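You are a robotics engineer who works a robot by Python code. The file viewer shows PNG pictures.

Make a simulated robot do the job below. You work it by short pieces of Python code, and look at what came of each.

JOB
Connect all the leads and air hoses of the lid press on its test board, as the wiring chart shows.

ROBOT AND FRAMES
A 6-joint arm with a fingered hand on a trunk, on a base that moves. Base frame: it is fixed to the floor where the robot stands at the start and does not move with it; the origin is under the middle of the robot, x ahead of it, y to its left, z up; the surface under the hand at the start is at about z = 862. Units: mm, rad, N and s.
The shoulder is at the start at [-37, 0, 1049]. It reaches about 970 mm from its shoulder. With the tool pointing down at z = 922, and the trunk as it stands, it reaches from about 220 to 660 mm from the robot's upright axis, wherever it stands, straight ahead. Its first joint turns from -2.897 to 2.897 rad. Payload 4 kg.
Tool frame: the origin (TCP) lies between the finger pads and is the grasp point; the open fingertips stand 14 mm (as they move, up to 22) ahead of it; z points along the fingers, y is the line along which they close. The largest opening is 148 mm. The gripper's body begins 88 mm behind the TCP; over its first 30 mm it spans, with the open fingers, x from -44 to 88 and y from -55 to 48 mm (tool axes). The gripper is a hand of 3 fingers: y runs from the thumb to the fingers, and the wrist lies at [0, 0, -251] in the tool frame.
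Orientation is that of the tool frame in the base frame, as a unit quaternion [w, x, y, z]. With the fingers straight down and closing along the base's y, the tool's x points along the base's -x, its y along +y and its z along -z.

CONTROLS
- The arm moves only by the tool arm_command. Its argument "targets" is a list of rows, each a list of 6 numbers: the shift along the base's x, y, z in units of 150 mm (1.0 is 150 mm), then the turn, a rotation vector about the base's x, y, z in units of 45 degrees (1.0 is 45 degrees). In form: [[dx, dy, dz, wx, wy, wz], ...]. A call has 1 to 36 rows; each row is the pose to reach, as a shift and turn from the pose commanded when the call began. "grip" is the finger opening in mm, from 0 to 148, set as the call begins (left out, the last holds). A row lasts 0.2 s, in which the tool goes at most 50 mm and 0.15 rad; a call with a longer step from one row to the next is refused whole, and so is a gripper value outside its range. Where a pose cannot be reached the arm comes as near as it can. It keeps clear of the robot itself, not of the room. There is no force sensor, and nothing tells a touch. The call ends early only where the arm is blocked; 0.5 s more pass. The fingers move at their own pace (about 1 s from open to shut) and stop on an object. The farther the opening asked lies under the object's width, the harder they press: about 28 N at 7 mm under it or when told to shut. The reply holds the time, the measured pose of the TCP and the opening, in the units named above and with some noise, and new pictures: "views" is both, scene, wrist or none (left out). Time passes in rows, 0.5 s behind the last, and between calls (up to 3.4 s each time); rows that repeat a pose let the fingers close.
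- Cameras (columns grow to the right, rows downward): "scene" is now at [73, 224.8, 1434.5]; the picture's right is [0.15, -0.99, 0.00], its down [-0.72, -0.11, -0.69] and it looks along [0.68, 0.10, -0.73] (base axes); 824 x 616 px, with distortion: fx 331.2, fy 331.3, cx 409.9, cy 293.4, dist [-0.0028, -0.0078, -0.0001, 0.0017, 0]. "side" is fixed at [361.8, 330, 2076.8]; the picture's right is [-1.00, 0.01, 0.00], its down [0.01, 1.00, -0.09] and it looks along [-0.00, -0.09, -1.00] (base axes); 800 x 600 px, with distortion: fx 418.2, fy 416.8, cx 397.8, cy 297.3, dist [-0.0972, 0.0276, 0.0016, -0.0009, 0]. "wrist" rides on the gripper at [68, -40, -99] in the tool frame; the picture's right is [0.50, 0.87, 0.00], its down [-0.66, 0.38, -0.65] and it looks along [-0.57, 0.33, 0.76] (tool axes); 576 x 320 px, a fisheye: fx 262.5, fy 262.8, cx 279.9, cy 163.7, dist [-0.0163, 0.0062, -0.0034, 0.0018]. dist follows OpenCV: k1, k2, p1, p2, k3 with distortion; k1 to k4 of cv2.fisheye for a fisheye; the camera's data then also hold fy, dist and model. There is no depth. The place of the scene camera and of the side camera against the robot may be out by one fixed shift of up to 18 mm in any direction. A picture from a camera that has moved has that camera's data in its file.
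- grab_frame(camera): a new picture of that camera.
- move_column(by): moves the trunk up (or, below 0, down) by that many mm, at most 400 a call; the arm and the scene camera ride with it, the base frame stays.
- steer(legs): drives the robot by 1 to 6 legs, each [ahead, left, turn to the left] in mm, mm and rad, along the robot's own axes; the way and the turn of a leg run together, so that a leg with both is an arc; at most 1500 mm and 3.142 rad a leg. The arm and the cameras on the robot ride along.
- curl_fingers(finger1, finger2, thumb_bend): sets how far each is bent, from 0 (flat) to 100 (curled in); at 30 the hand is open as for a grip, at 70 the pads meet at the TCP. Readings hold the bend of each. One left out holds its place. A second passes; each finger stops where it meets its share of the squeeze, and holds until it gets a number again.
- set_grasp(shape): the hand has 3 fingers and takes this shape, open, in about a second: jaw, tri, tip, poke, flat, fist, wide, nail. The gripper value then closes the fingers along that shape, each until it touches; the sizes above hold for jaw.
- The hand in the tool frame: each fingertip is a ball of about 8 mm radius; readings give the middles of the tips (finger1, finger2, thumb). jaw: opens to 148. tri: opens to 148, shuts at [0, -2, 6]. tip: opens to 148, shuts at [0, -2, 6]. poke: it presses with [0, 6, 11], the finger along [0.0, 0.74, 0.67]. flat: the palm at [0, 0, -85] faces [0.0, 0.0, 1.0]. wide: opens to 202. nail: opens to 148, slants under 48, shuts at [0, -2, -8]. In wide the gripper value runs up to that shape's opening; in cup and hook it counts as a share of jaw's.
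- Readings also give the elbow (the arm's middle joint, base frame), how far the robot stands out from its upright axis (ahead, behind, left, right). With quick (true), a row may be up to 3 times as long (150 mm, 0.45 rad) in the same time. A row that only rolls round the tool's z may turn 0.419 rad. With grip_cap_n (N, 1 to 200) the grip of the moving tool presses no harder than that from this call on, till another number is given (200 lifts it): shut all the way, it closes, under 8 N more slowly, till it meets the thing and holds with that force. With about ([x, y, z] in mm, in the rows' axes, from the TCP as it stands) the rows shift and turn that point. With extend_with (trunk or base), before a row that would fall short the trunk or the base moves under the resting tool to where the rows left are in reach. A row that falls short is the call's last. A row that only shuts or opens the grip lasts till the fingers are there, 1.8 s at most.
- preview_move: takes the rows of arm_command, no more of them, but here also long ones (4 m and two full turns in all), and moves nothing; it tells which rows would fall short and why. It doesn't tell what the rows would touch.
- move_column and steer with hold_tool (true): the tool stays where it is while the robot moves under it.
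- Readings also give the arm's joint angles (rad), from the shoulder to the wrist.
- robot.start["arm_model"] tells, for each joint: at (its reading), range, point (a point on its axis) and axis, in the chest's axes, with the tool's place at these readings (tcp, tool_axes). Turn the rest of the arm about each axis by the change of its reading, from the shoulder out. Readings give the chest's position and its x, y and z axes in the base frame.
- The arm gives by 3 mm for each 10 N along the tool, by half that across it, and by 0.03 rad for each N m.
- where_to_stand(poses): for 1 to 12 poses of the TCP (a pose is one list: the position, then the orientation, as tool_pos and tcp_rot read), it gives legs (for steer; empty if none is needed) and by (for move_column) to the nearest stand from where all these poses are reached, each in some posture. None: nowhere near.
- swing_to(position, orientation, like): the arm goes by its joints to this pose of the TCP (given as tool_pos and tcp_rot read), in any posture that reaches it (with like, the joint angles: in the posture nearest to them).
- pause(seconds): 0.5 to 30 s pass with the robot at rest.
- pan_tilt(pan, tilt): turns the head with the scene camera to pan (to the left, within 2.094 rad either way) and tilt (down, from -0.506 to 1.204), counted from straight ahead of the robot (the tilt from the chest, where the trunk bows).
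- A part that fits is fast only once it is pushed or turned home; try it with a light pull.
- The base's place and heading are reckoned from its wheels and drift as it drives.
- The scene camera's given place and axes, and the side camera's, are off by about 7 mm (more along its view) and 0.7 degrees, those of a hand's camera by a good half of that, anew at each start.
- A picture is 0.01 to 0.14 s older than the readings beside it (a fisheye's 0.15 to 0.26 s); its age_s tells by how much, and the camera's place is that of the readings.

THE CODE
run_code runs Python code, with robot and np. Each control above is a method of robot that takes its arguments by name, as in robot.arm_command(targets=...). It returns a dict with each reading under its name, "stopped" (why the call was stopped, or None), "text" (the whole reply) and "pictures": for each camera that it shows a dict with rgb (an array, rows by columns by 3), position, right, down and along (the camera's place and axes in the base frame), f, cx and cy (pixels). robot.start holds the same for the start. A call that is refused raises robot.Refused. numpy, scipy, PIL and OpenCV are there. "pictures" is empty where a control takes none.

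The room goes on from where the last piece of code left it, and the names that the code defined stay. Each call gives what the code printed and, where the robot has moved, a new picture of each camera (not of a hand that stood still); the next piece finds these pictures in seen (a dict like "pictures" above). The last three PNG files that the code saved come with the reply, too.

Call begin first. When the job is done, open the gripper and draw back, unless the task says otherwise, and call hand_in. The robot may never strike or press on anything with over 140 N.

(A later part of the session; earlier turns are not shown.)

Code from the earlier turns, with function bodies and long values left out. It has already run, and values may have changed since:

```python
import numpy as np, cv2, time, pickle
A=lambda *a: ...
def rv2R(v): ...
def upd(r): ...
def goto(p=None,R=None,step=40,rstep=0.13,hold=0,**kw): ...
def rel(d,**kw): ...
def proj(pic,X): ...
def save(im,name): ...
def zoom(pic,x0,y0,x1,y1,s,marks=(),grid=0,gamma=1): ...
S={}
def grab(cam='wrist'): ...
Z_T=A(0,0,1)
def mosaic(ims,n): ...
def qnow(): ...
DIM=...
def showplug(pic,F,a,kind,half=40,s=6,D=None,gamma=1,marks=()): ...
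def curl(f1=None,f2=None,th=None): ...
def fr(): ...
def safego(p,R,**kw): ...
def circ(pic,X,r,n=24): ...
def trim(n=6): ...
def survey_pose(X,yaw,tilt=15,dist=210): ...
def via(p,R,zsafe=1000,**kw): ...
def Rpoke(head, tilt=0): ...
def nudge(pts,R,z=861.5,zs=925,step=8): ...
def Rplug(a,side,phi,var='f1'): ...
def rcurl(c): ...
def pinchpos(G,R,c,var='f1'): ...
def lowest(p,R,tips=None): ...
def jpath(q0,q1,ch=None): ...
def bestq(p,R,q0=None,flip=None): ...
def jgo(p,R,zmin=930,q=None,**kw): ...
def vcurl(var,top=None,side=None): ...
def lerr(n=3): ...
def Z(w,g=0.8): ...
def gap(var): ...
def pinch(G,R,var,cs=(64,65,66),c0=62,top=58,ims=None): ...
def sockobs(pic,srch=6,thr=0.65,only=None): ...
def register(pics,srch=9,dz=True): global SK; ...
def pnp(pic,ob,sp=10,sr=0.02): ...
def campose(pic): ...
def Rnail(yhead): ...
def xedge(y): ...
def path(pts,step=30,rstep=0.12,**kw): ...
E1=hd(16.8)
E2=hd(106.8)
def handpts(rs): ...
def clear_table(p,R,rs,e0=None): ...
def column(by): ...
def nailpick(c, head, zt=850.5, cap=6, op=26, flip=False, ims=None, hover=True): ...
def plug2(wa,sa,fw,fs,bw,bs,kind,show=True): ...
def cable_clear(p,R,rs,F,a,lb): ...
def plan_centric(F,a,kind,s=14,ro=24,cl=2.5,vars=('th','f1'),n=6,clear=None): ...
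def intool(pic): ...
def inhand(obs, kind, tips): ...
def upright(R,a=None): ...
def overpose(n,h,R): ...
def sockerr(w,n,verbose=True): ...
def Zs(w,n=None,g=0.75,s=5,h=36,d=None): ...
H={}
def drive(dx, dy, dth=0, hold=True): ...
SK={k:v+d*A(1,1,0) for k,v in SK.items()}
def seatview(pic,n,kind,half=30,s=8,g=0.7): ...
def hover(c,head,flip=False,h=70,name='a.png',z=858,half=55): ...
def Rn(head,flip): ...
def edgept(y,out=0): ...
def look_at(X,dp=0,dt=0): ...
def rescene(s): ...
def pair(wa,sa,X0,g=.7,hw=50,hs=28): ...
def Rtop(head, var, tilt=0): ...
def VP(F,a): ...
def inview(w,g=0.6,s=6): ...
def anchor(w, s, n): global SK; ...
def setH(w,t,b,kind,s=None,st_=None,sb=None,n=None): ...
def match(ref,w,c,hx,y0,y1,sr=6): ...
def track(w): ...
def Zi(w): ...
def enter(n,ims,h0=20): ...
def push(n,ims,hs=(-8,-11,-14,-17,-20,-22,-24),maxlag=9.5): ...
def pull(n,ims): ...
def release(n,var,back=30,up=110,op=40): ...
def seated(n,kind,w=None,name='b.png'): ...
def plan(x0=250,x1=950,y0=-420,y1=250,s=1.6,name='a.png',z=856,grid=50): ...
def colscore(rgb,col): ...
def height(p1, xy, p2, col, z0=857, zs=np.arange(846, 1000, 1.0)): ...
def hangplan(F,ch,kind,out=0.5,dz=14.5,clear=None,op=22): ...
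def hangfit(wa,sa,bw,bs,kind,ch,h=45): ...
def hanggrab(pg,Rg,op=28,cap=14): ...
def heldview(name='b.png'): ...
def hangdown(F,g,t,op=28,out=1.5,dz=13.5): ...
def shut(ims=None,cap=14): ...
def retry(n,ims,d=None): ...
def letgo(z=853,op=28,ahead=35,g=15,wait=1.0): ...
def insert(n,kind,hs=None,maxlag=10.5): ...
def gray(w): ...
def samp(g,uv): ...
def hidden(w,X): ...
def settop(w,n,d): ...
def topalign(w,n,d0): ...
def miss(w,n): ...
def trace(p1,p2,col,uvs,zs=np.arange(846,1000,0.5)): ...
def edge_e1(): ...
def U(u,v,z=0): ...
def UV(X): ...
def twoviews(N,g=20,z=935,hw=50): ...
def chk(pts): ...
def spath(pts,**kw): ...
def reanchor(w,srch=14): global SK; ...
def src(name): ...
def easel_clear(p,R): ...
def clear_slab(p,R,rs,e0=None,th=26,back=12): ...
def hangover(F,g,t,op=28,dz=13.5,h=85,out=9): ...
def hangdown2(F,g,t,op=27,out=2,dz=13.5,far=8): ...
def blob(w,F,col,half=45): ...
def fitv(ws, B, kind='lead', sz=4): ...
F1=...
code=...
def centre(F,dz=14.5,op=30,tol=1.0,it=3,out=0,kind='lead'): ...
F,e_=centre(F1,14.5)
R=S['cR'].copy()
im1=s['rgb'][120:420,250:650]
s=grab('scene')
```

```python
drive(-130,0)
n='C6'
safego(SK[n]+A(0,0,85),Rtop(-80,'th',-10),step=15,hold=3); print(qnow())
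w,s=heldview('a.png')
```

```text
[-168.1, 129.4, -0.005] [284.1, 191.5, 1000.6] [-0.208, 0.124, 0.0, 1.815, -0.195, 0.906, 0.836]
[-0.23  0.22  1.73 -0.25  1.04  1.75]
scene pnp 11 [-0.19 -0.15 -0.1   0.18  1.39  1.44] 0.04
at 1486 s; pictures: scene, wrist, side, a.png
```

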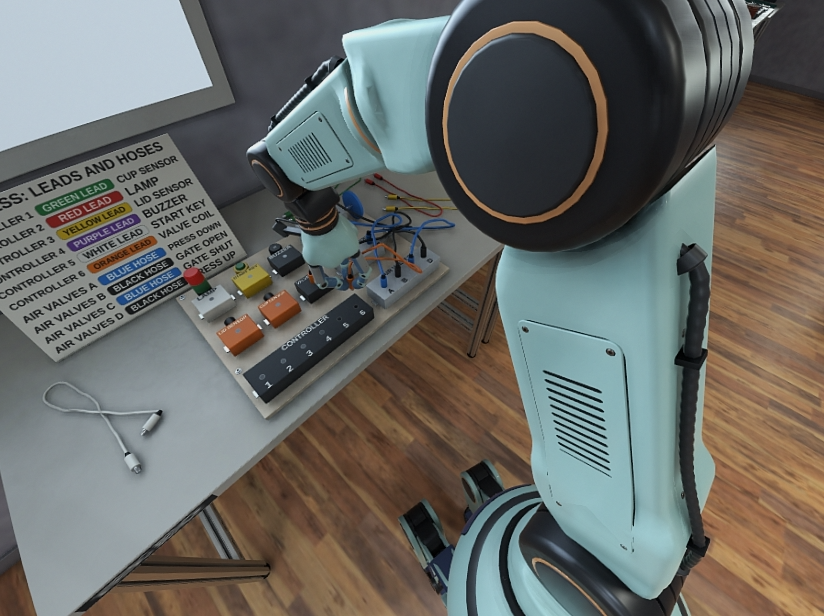

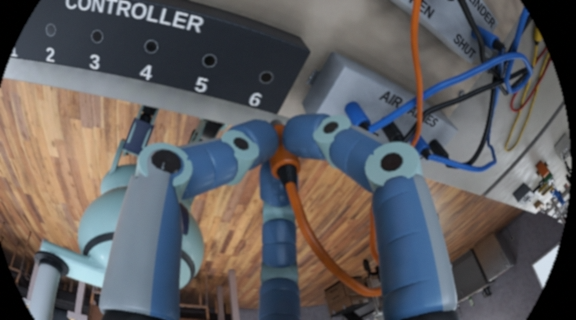

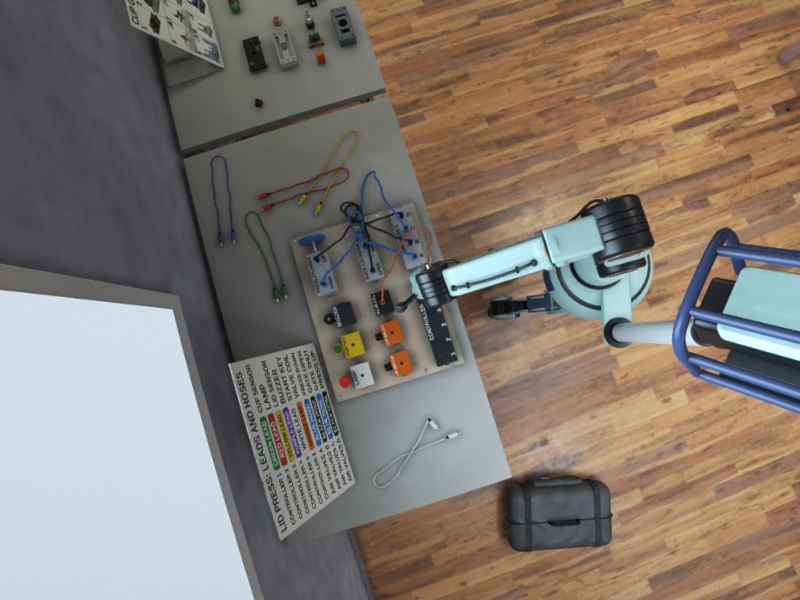

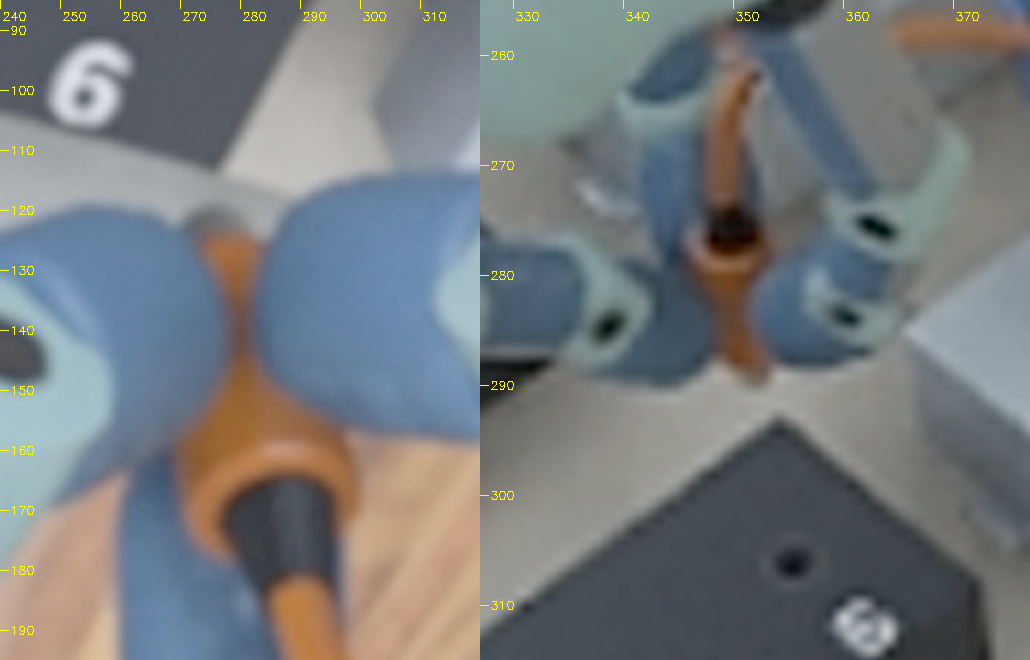

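```python
reanchor(w); H.pop('top',None); H.pop('d',None)
setH(w,(276,125.6),(285.3,169.5),'lead',s,(351.8,288.2),(349.8,276.8),n)
HL=(-7,-9,-11,-13,-15,-17,-19,-21,-23)
ok=insert(n,'lead',HL,8.5)
```

```text
reanchor ['C2', 'C3', 'C4', 'C5', 'C6'] [-0.57 -2.23  0.  ]
scene pnp 11 [ 1.35 -0.48  0.19  0.27  1.52  1.4 ] 0.04
tip [-0.59 -2.16 27.23] back [-1.19  3.56 -5.31] axis [ 0.02 -0.17  0.98] tilt 10.0 cost 1.2 sd [0.54 0.4  0.82]
track [0.   0.25] 0.94 [0. 0.] 1.0
miss [  1.43  -1.46 -20.34]
track [0.  0.5] 0.9 [0. 0.] 1.0
miss [ -0.49   1.26 -11.71]
miss [ 0.05  0.3  -4.39]
at -5: miss [ 0.15 -0.17  3.91] lag 1.9 back moved [0.   0.75] 0.99
-7 lag 3.1 hand depth 5.5 slip [0.25 1.  ] 0.98
-9 lag 2.7 hand depth 6.7 slip [-0.5  1.5] 0.99
-11 lag 3.9 hand depth 7.6 slip [-0.5  2. ] 0.99
-13 lag 5.1 hand depth 8.8 slip [-0.5  2.5] 0.99
-15 lag 4.1 hand depth 10.9 slip [-0.25  2.5 ] 0.99
-17 lag 5.1 hand depth 11.8 slip [0.  2.5] 0.99
-19 lag 6.8 hand depth 12.5 slip [0.25 2.75] 0.99
-21 lag 7.3 hand depth 13.3 slip [0.5  3.25] 0.98
-23 lag 8.9 hand depth 13.8 slip [1. 4.] 0.98
pull 0.5 lag 2.4 hand depth 11.8
pull 3.0 lag 0.4 hand depth 11.2
pull 0.5 lag 2.5 hand depth 11.7
True
at 1499 s; pictures: scene, wrist, side, a.png
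```

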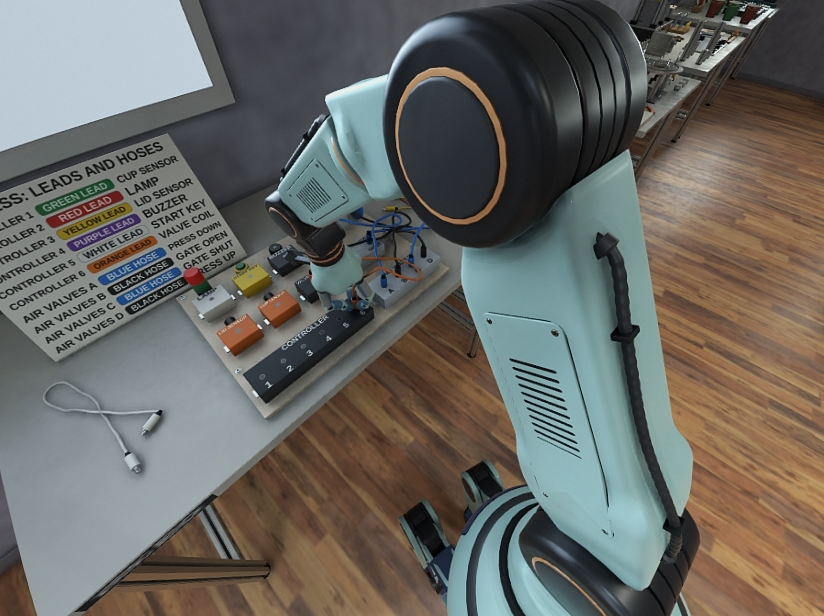

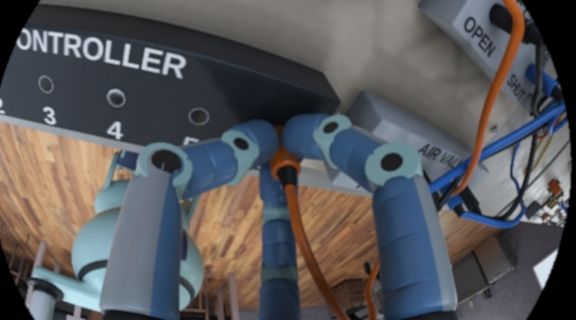

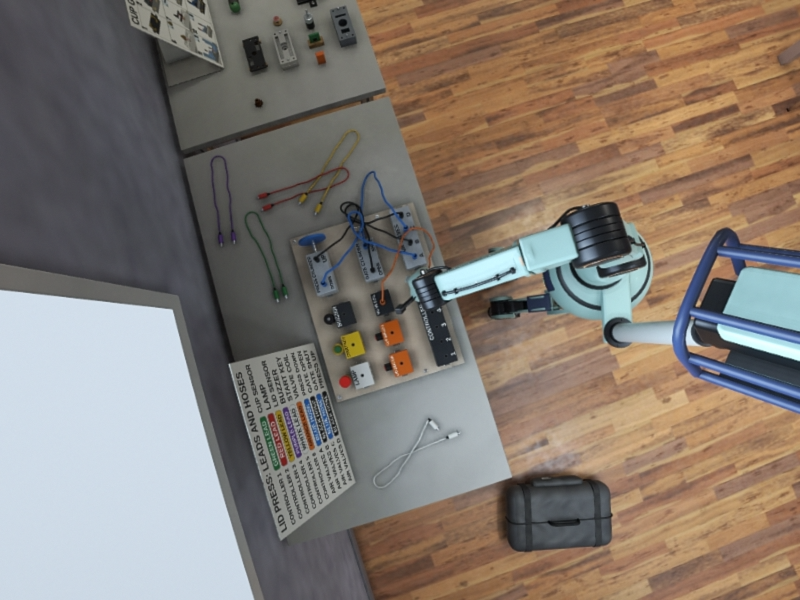

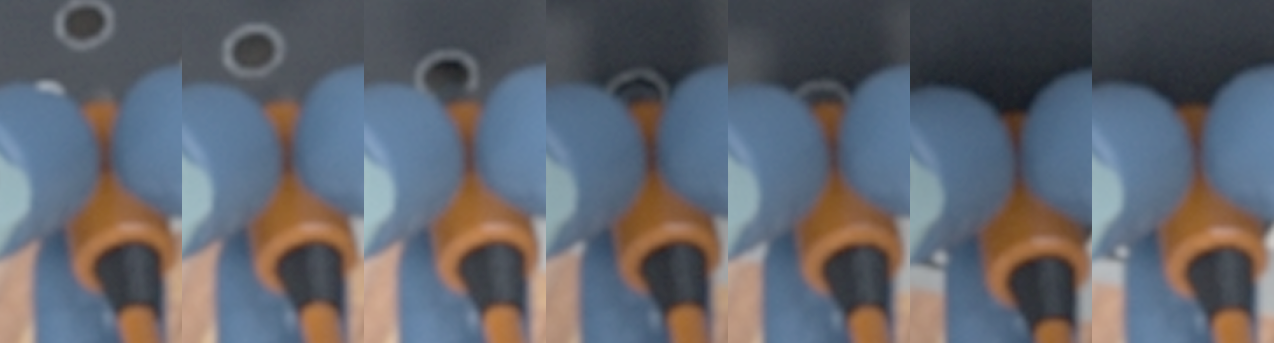

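```python
release(n,'th',back=25,up=70,op=34); goto(grip=90,hold=4); seated(n,'lead')
```

```text
scene pnp 10 [ 1.09 -1.3  -0.81 -0.1   1.83  1.46] 0.04
C6 front face above the top: 0.1 mm
at 1505 s; pictures: scene, wrist, side, b.png
```

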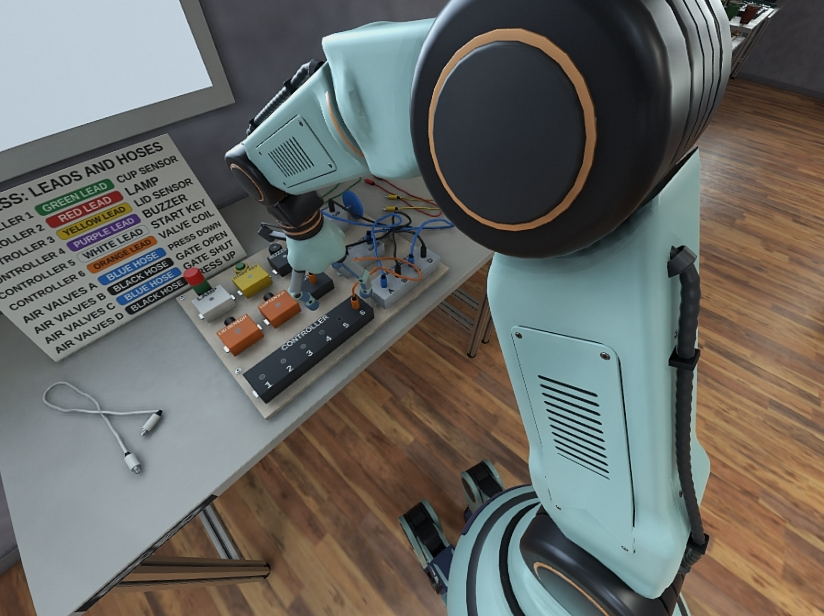

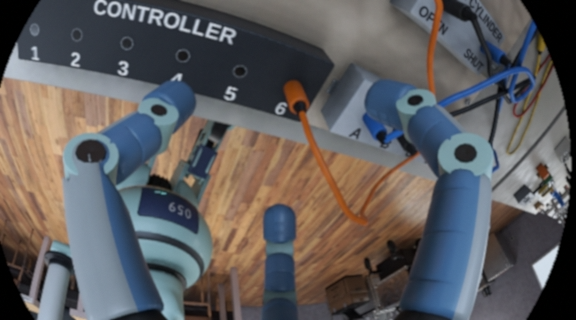

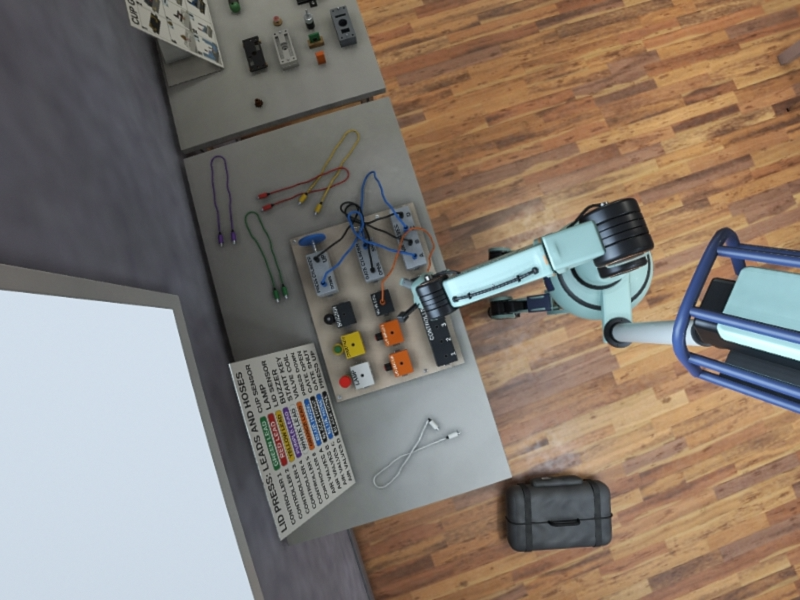

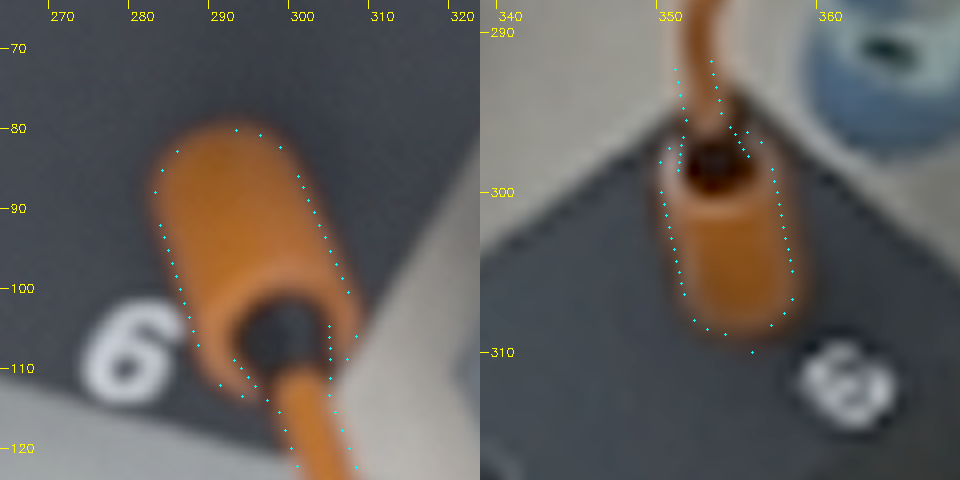

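```python
p=S['cp'].copy()
spath([(p+A(0,0,40)+30*E2,S['cR']),(U(100,220,1080),Rtop(-30,'th',0))],step=30)
drive(20,330,hold=False)
upd(robot.set_grasp(shape='nail')); goto(grip=22,hold=2)
w=hover((305,622),62,True,h=80,z=852.2,half=70); print(qnow())
```

```text
[-153.3, 462.5, -0.005] [280.3, 641.4, 1079.4] [-0.415, 0.168, 0.0, 1.513, -0.072, 1.297, 0.949]
[-0.36  0.35  1.67 -0.07  0.95  0.88]
at 1516 s; pictures: scene, wrist, side, a.png
```

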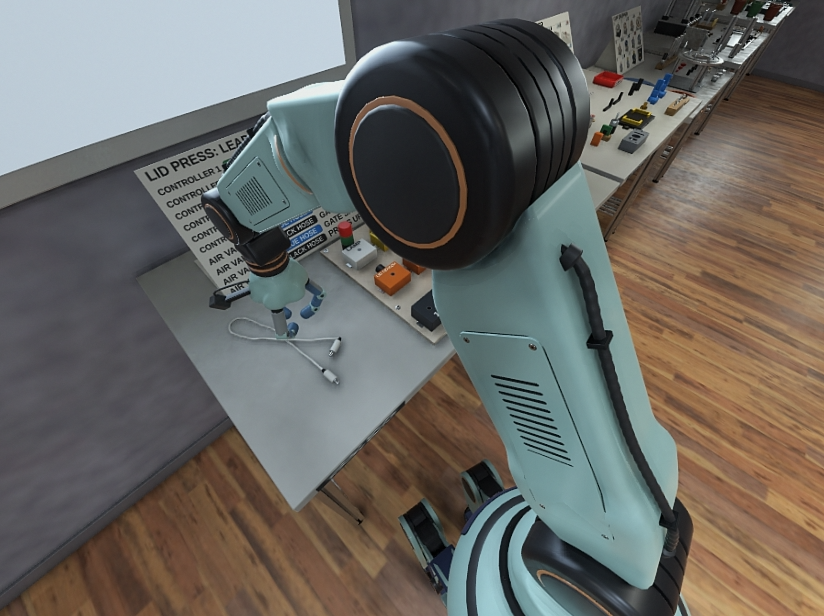

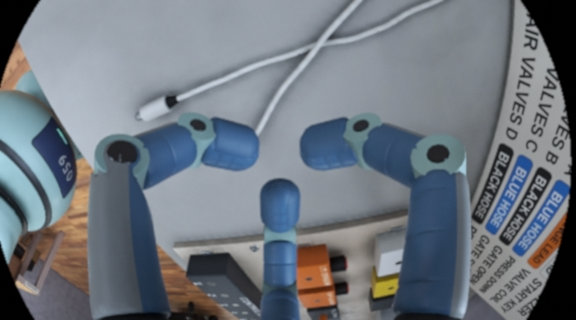

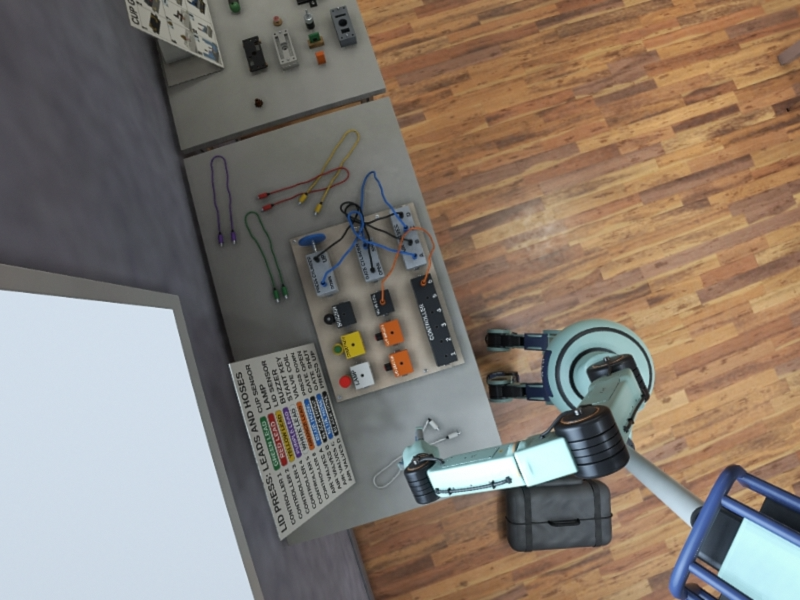

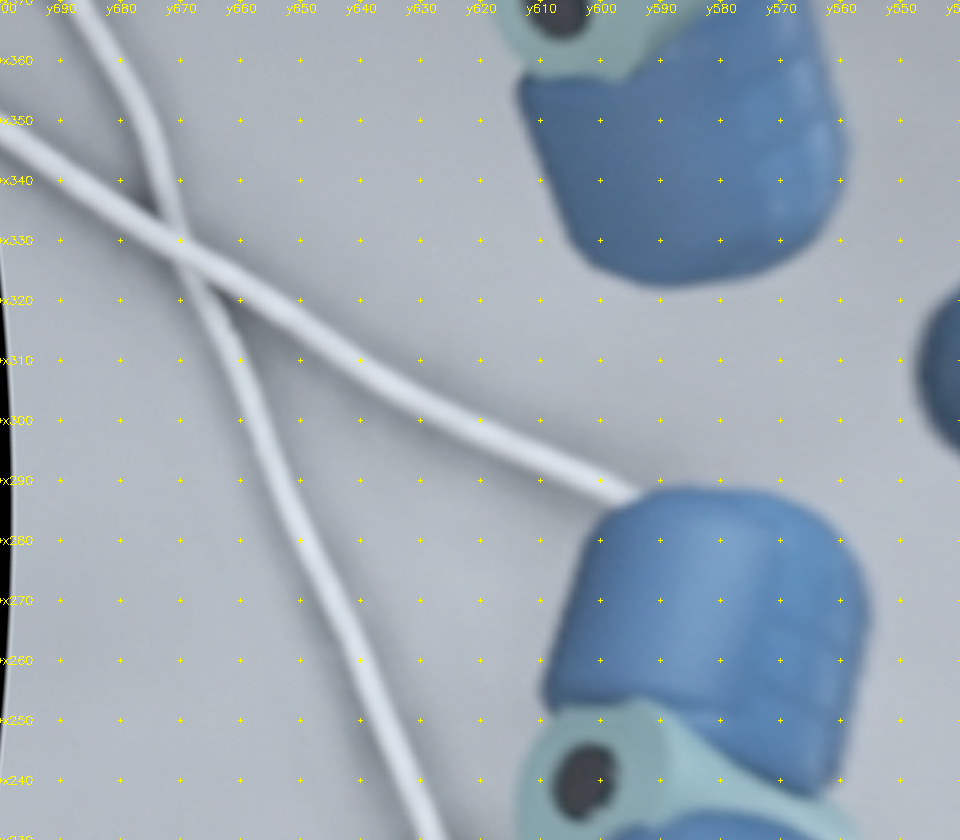

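```python
ims=[]
nailpick((301,625),64,zt=848,flip=True,op=20,cap=7,ims=ims)
for k in range(3): rel([0,0,8],step=8)
goto(hold=2); ims.append(Z(grab())); fr()
save(mosaic(ims,3),'a.png')
```

```text
e [-1.94  0.47 -1.4 ] down [ 0.56 -0.73  1.6 ]
r [19.28 17.62 18.1 ] z [-8.2 -8.1 -7.8] bend [70.0, 70.0, 58.0] world z [857.84 857.62 857.44]
width 1.6
r [8.15 8.07 8.5 ] z [-8.7 -8.6 -8.5] bend [74.0, 74.0, 63.0] world z [858.23 858.06 858.01]
r [8.15 8.07 8.5 ] z [-8.7 -8.6 -8.5] bend [74.0, 74.0, 63.0] world z [883.53 883.36 883.31]
at 1524 s; pictures: scene, wrist, side, a.png
```

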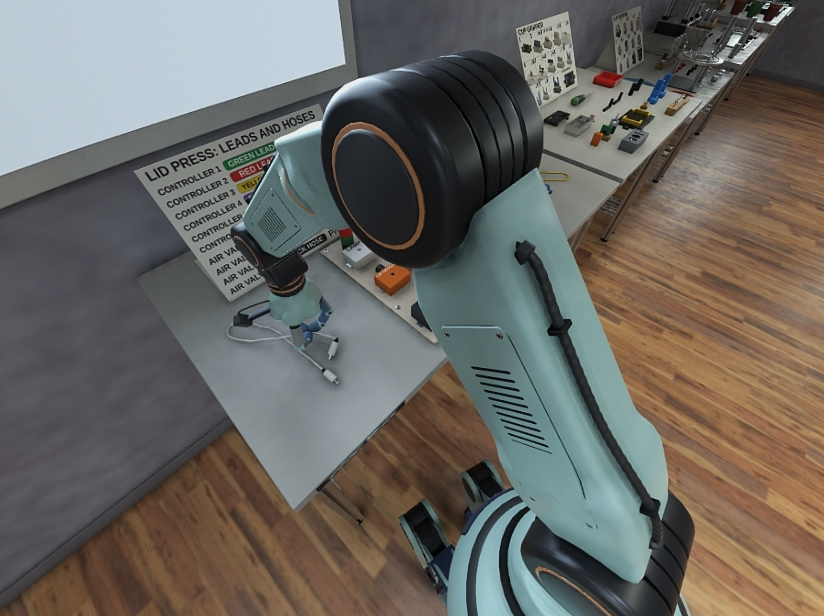

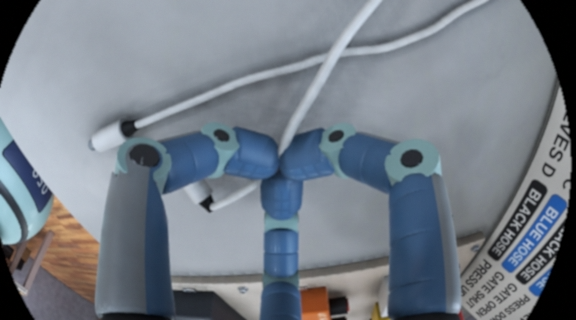

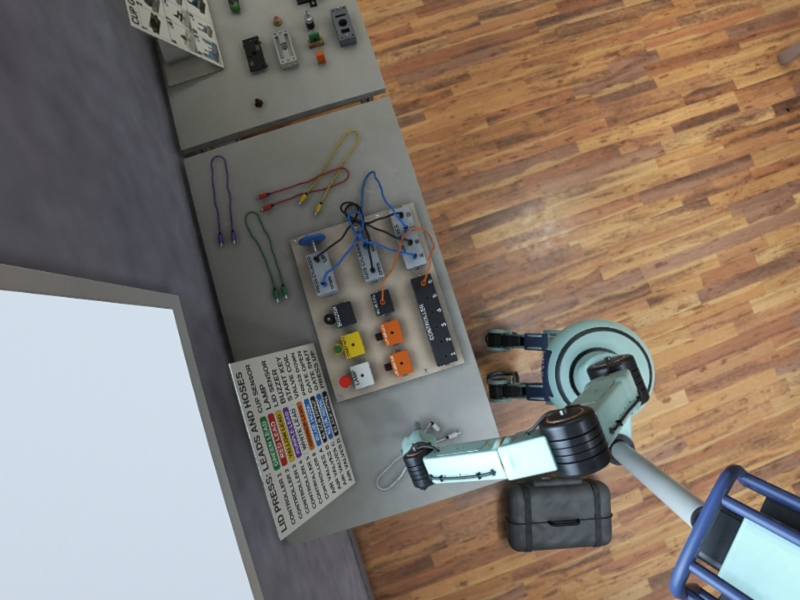

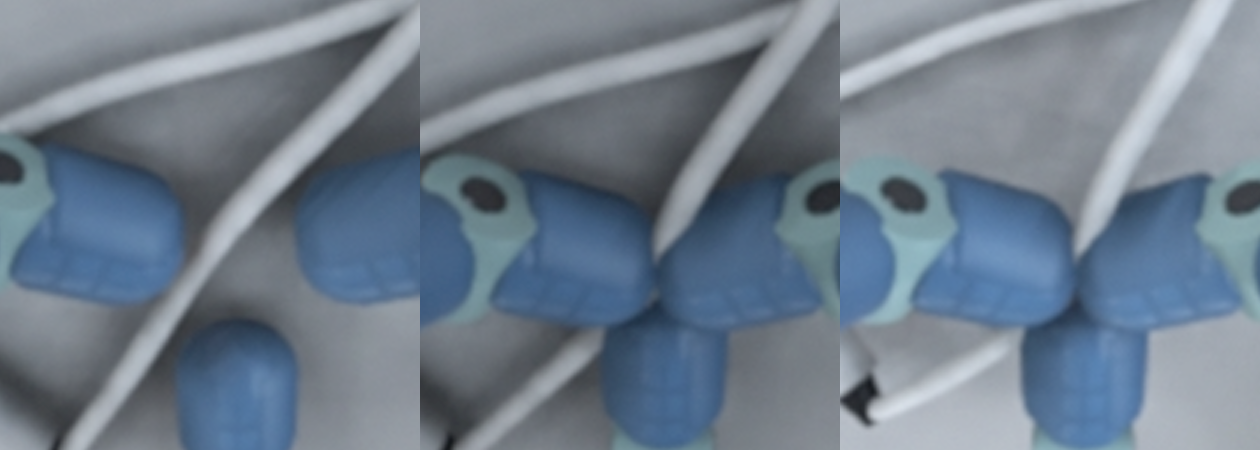

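```python
def Ry(d): return rv2R(A(0,np.radians(d),0))
spath([(A(305,620,960),Rn(64,True)),(A(300,590,1150),Ry(-12)@Rn(64,True))],step=16); goto(hold=1)
s=grab('scene'); im1=s['rgb'][100:500,100:500]
spath([(A(260,560,1300),Ry(-25)@Rn(100,True)),(A(230,540,1375),Ry(-28)@Rn(130,True))],step=14); goto(hold=3); fr()
s=grab('scene'); save(np.hstack([im1,s['rgb'][0:400,100:500]]),'a.png')
```

```text
r [8.15 8.07 8.5 ] z [-8.7 -8.6 -8.5] bend [74.0, 74.0, 63.0] world z [1382.3  1386.7  1379.59]
at 1535 s; pictures: scene, wrist, side, a.png
```

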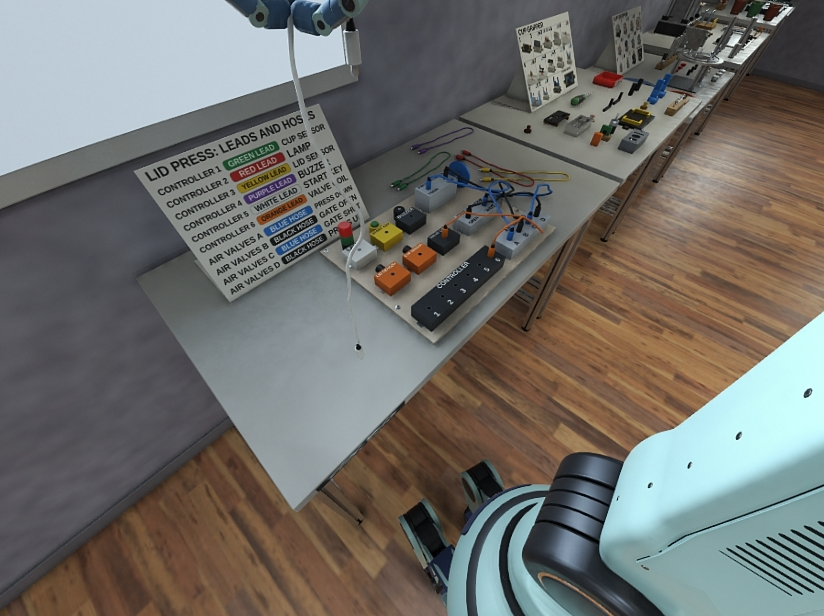

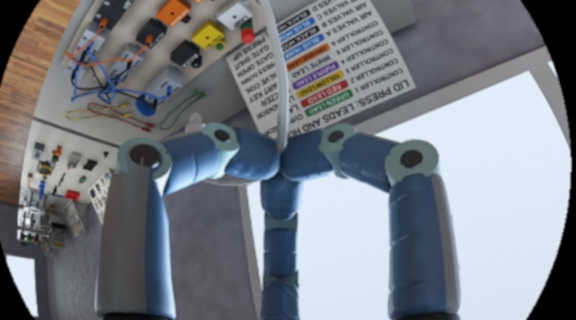

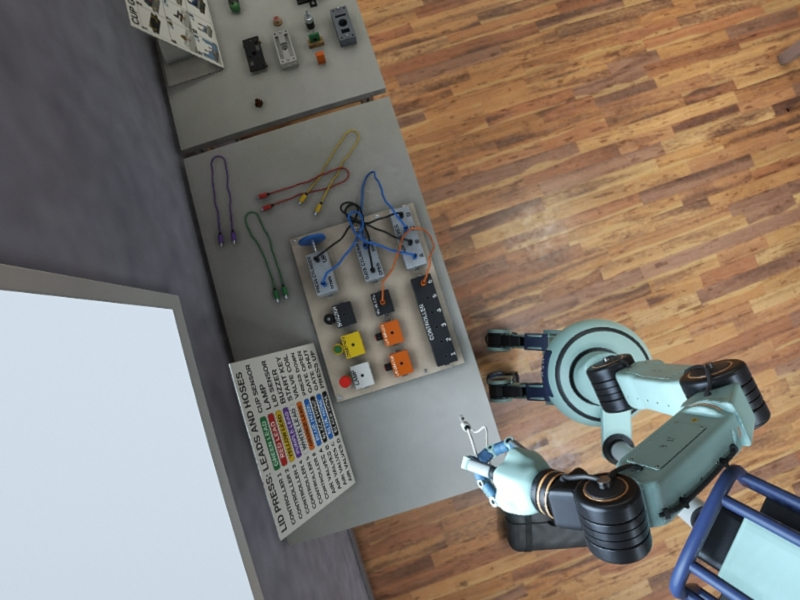

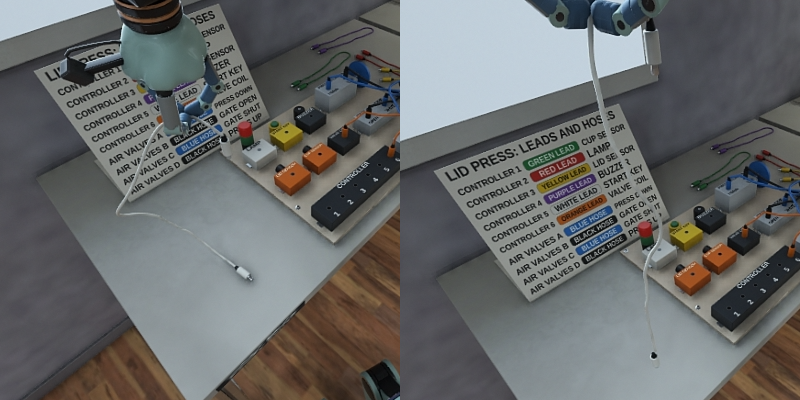

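```python
spath([(A(170,490,1375),Ry(-28)@Rn(170,True))],step=14)
drive(-130,0,hold=False); print(UV(S['p']))
spath([(A(45,495,1250),Ry(-20)@Rn(200,True)),(A(90,510,1120),Ry(-8)@Rn(222,True)),(A(260,560,1030),Rn(225,True))],step=16); goto(hold=1); print(qnow())
drive(160,10)
R=Rn(225,True); print(easel_clear(A(450,612,852),R),easel_clear(A(465,617,852),R))
spath([(A(400,598,950),R)],step=14); goto(hold=3)
s=rescene(grab('scene')); c=proj(s,A(250,560,850))[0]
save(zoom(s,int(c[0])-130,int(c[1])-130,int(c[0])+130,int(c[1])+130,3.5,grid=50),'a.png')
```

```text
[-280.8, 463.0, 0.0] [40.7, 489.6, 1376.1] [-0.216, -0.435, 0.0, 1.4, -0.134, 1.517, -1.218]
[ -57.2  456.9 1376.1]
[-0.19  0.41  1.25 -0.04  1.29 -2.16]
[-120.6, 471.8, -0.002] [258.7, 559.9, 1029.3] [-0.239, 0.0, 0.0, 1.885, -0.045, 1.082, -2.101]
49.466752418394975 35.76369963215133
at 1558 s; pictures: scene, wrist, side, a.png
```

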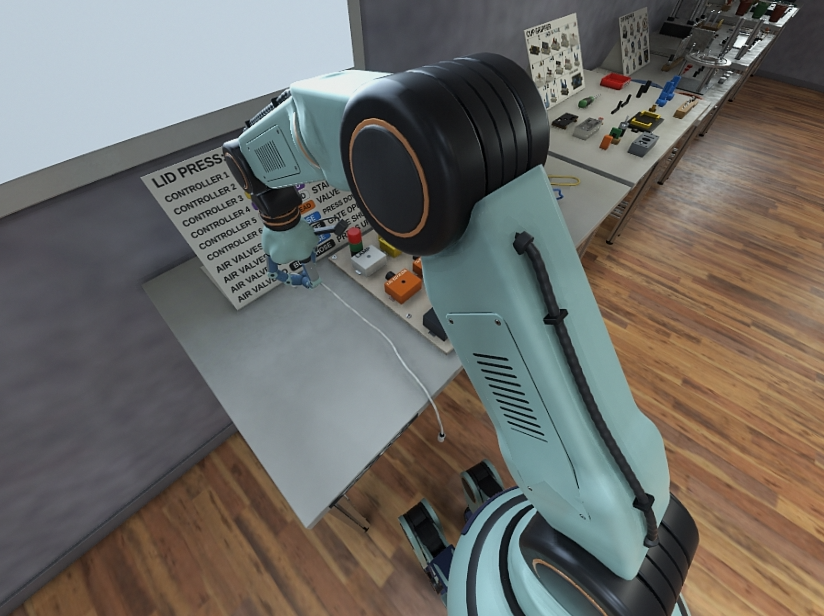

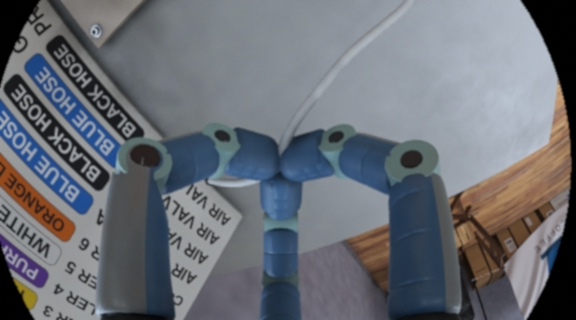

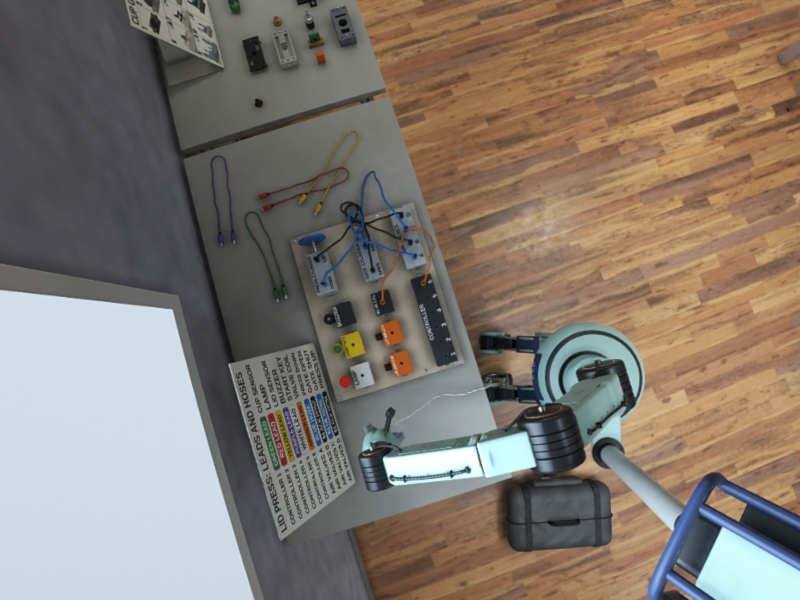

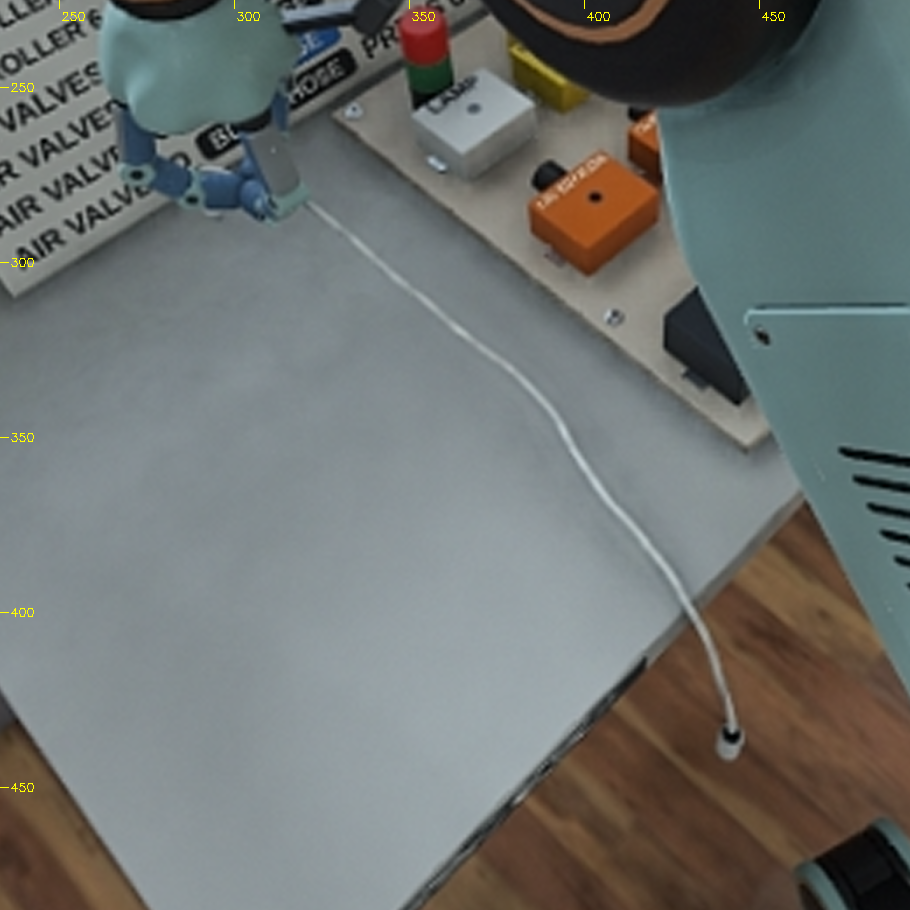

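```python
spath([(A(445,622,925),R),(A(456,628,885),R),(A(462,630,860),R)],step=7); goto([462,630,853],step=4,hold=1)
s=rescene(grab('scene')); c=proj(s,A(100,500,830))[0]; im1=zoom(s,int(c[0])-40,int(c[1])-40,int(c[0])+40,int(c[1])+40,7,grid=10)
goto(grip=26,hold=4)
spath([(A(460,630,875),R),(A(440,622,930),R)],step=12); goto(hold=3)
s1=rescene(grab('scene')); save(np.hstack([im1,zoom(s1,int(c[0])-40,int(c[1])-40,int(c[0])+40,int(c[1])+40,7,grid=10)]),'a.png')
```

```text
at 1568 s; pictures: scene, wrist, side, a.png
```

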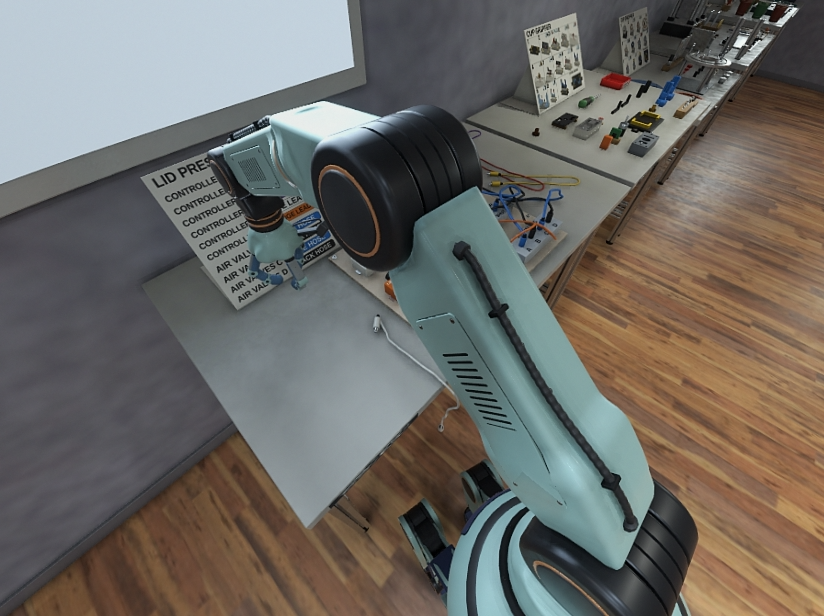

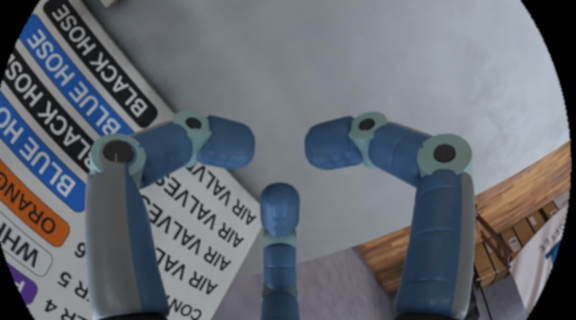

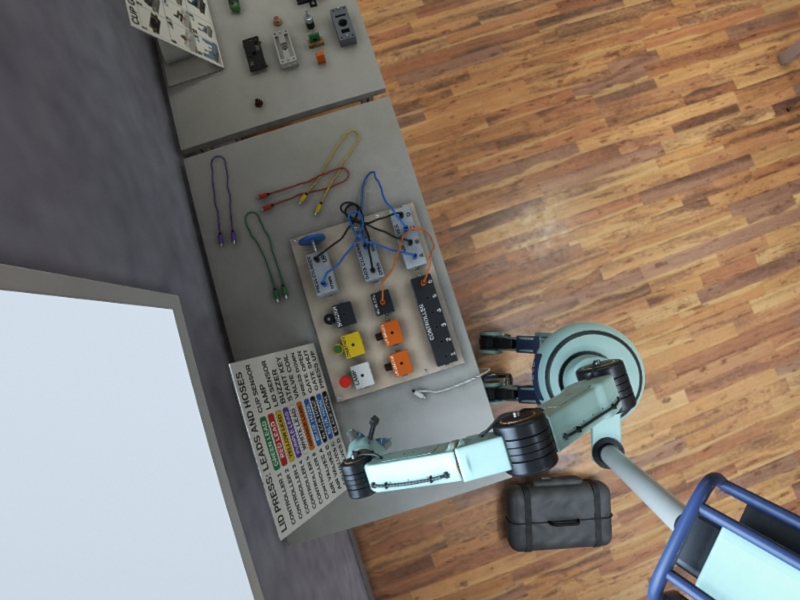

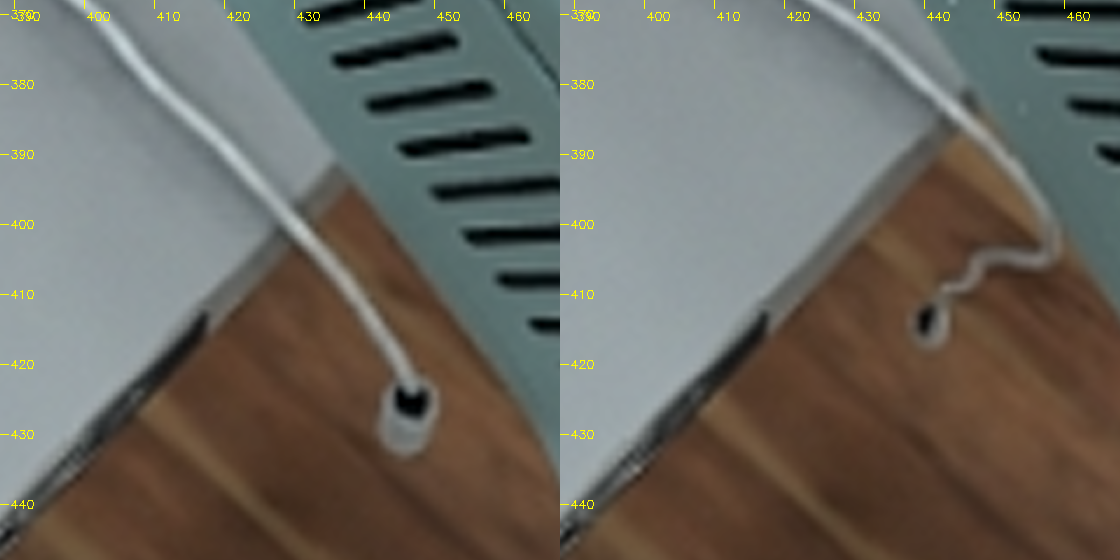

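```python
ims=[]
for i in range(4):
    s=grab('scene'); ims.append(zoom(s,355,295,475,455,3.2,grid=20)); print(S['r']['clock']); upd(robot.pause(seconds=1.0))
save(np.hstack(ims),'a.png')
```

```text
1568.0
1573.0
1574.2
1575.5
at 1577 s; pictures: scene, wrist, side, a.png
```

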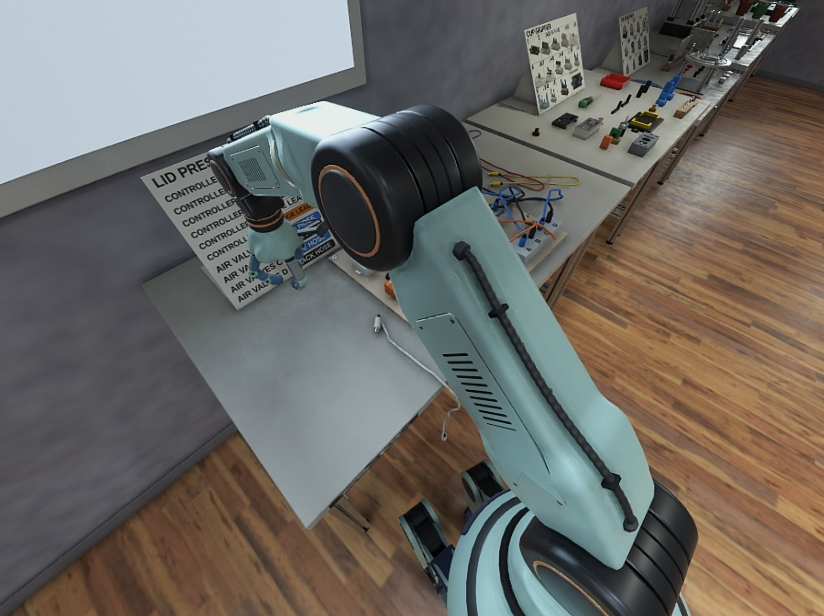

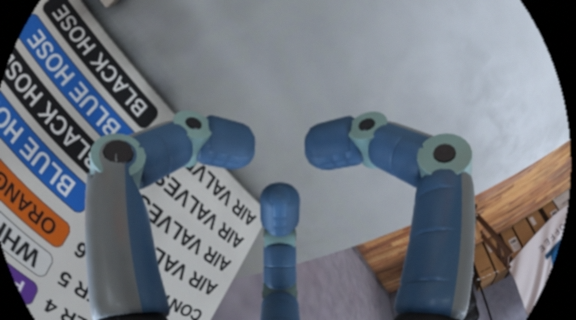

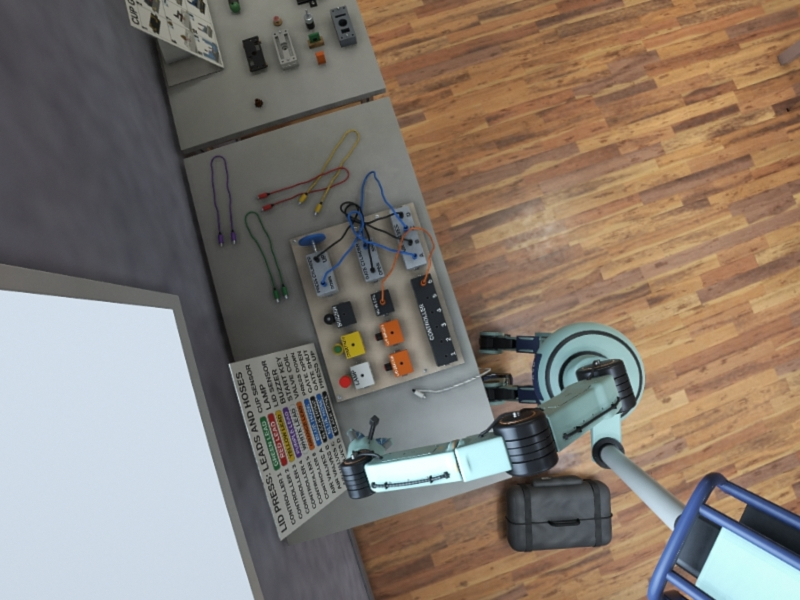

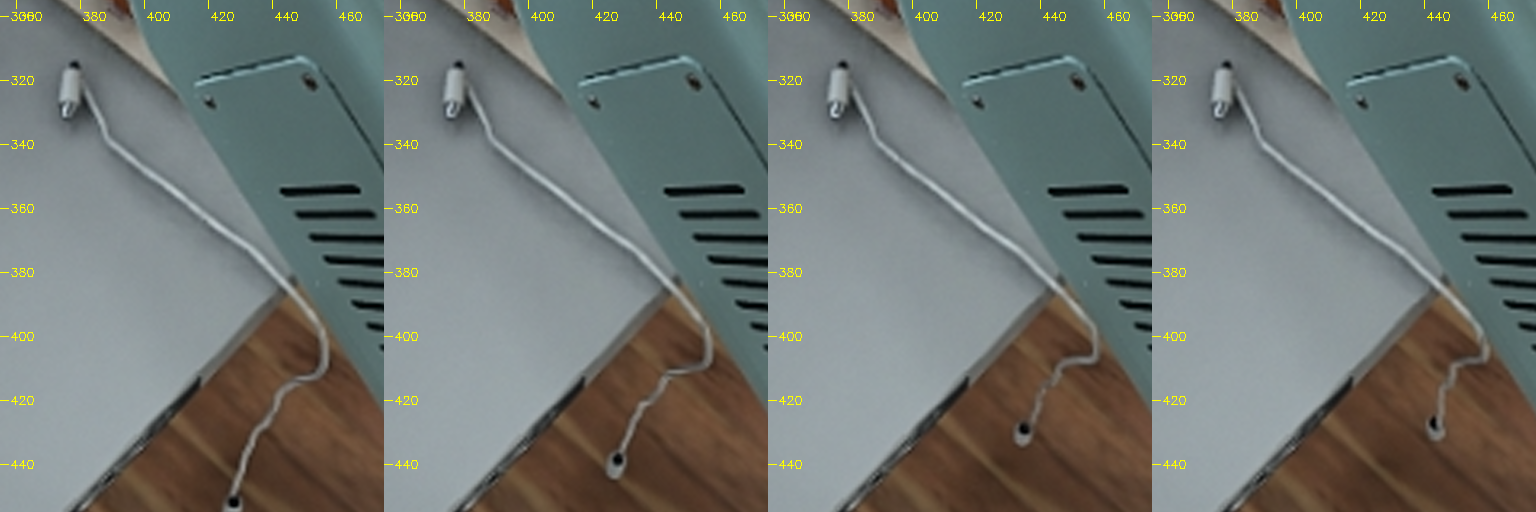

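```python
spath([(A(380,590,1000),R),(A(260,500,1060),Rn(140,True)),(A(260,400,1080),Rtop(17,'th',-10))],step=35); print(qnow())
upd(robot.set_grasp(shape='jaw')); upd(robot.pause(seconds=20))
s1=rescene(grab('scene'))
drive(-340,-40,hold=False); upd(robot.pause(seconds=5))
s2=rescene(grab('scene'))
N=A(110,470,560); ims=[]
for s_ in (s1,s2):
    c=proj(s_,N)[0]; x,y=int(c[0]),int(c[1]); ims.append(zoom(s_,x-50,y-50,x+50,y+50,6,grid=10,gamma=0.7))
save(np.hstack(ims),'a.png')
```

```text
[ 0.25 -0.14  1.92  0.15  1.05 -0.61]
scene pnp 10 [0.42 0.73 0.74 0.55 1.27 1.35] 0.03
[-455.9, 429.7, 0.0] [-75.2, 359.8, 1080.7] [0.251, -0.145, 0.0, 1.92, 0.152, 1.045, -0.607]
scene pnp 9 [1.11 3.12 0.65 0.53 1.   1.15] 0.06
at 1614 s; pictures: scene, wrist, side, a.png
```

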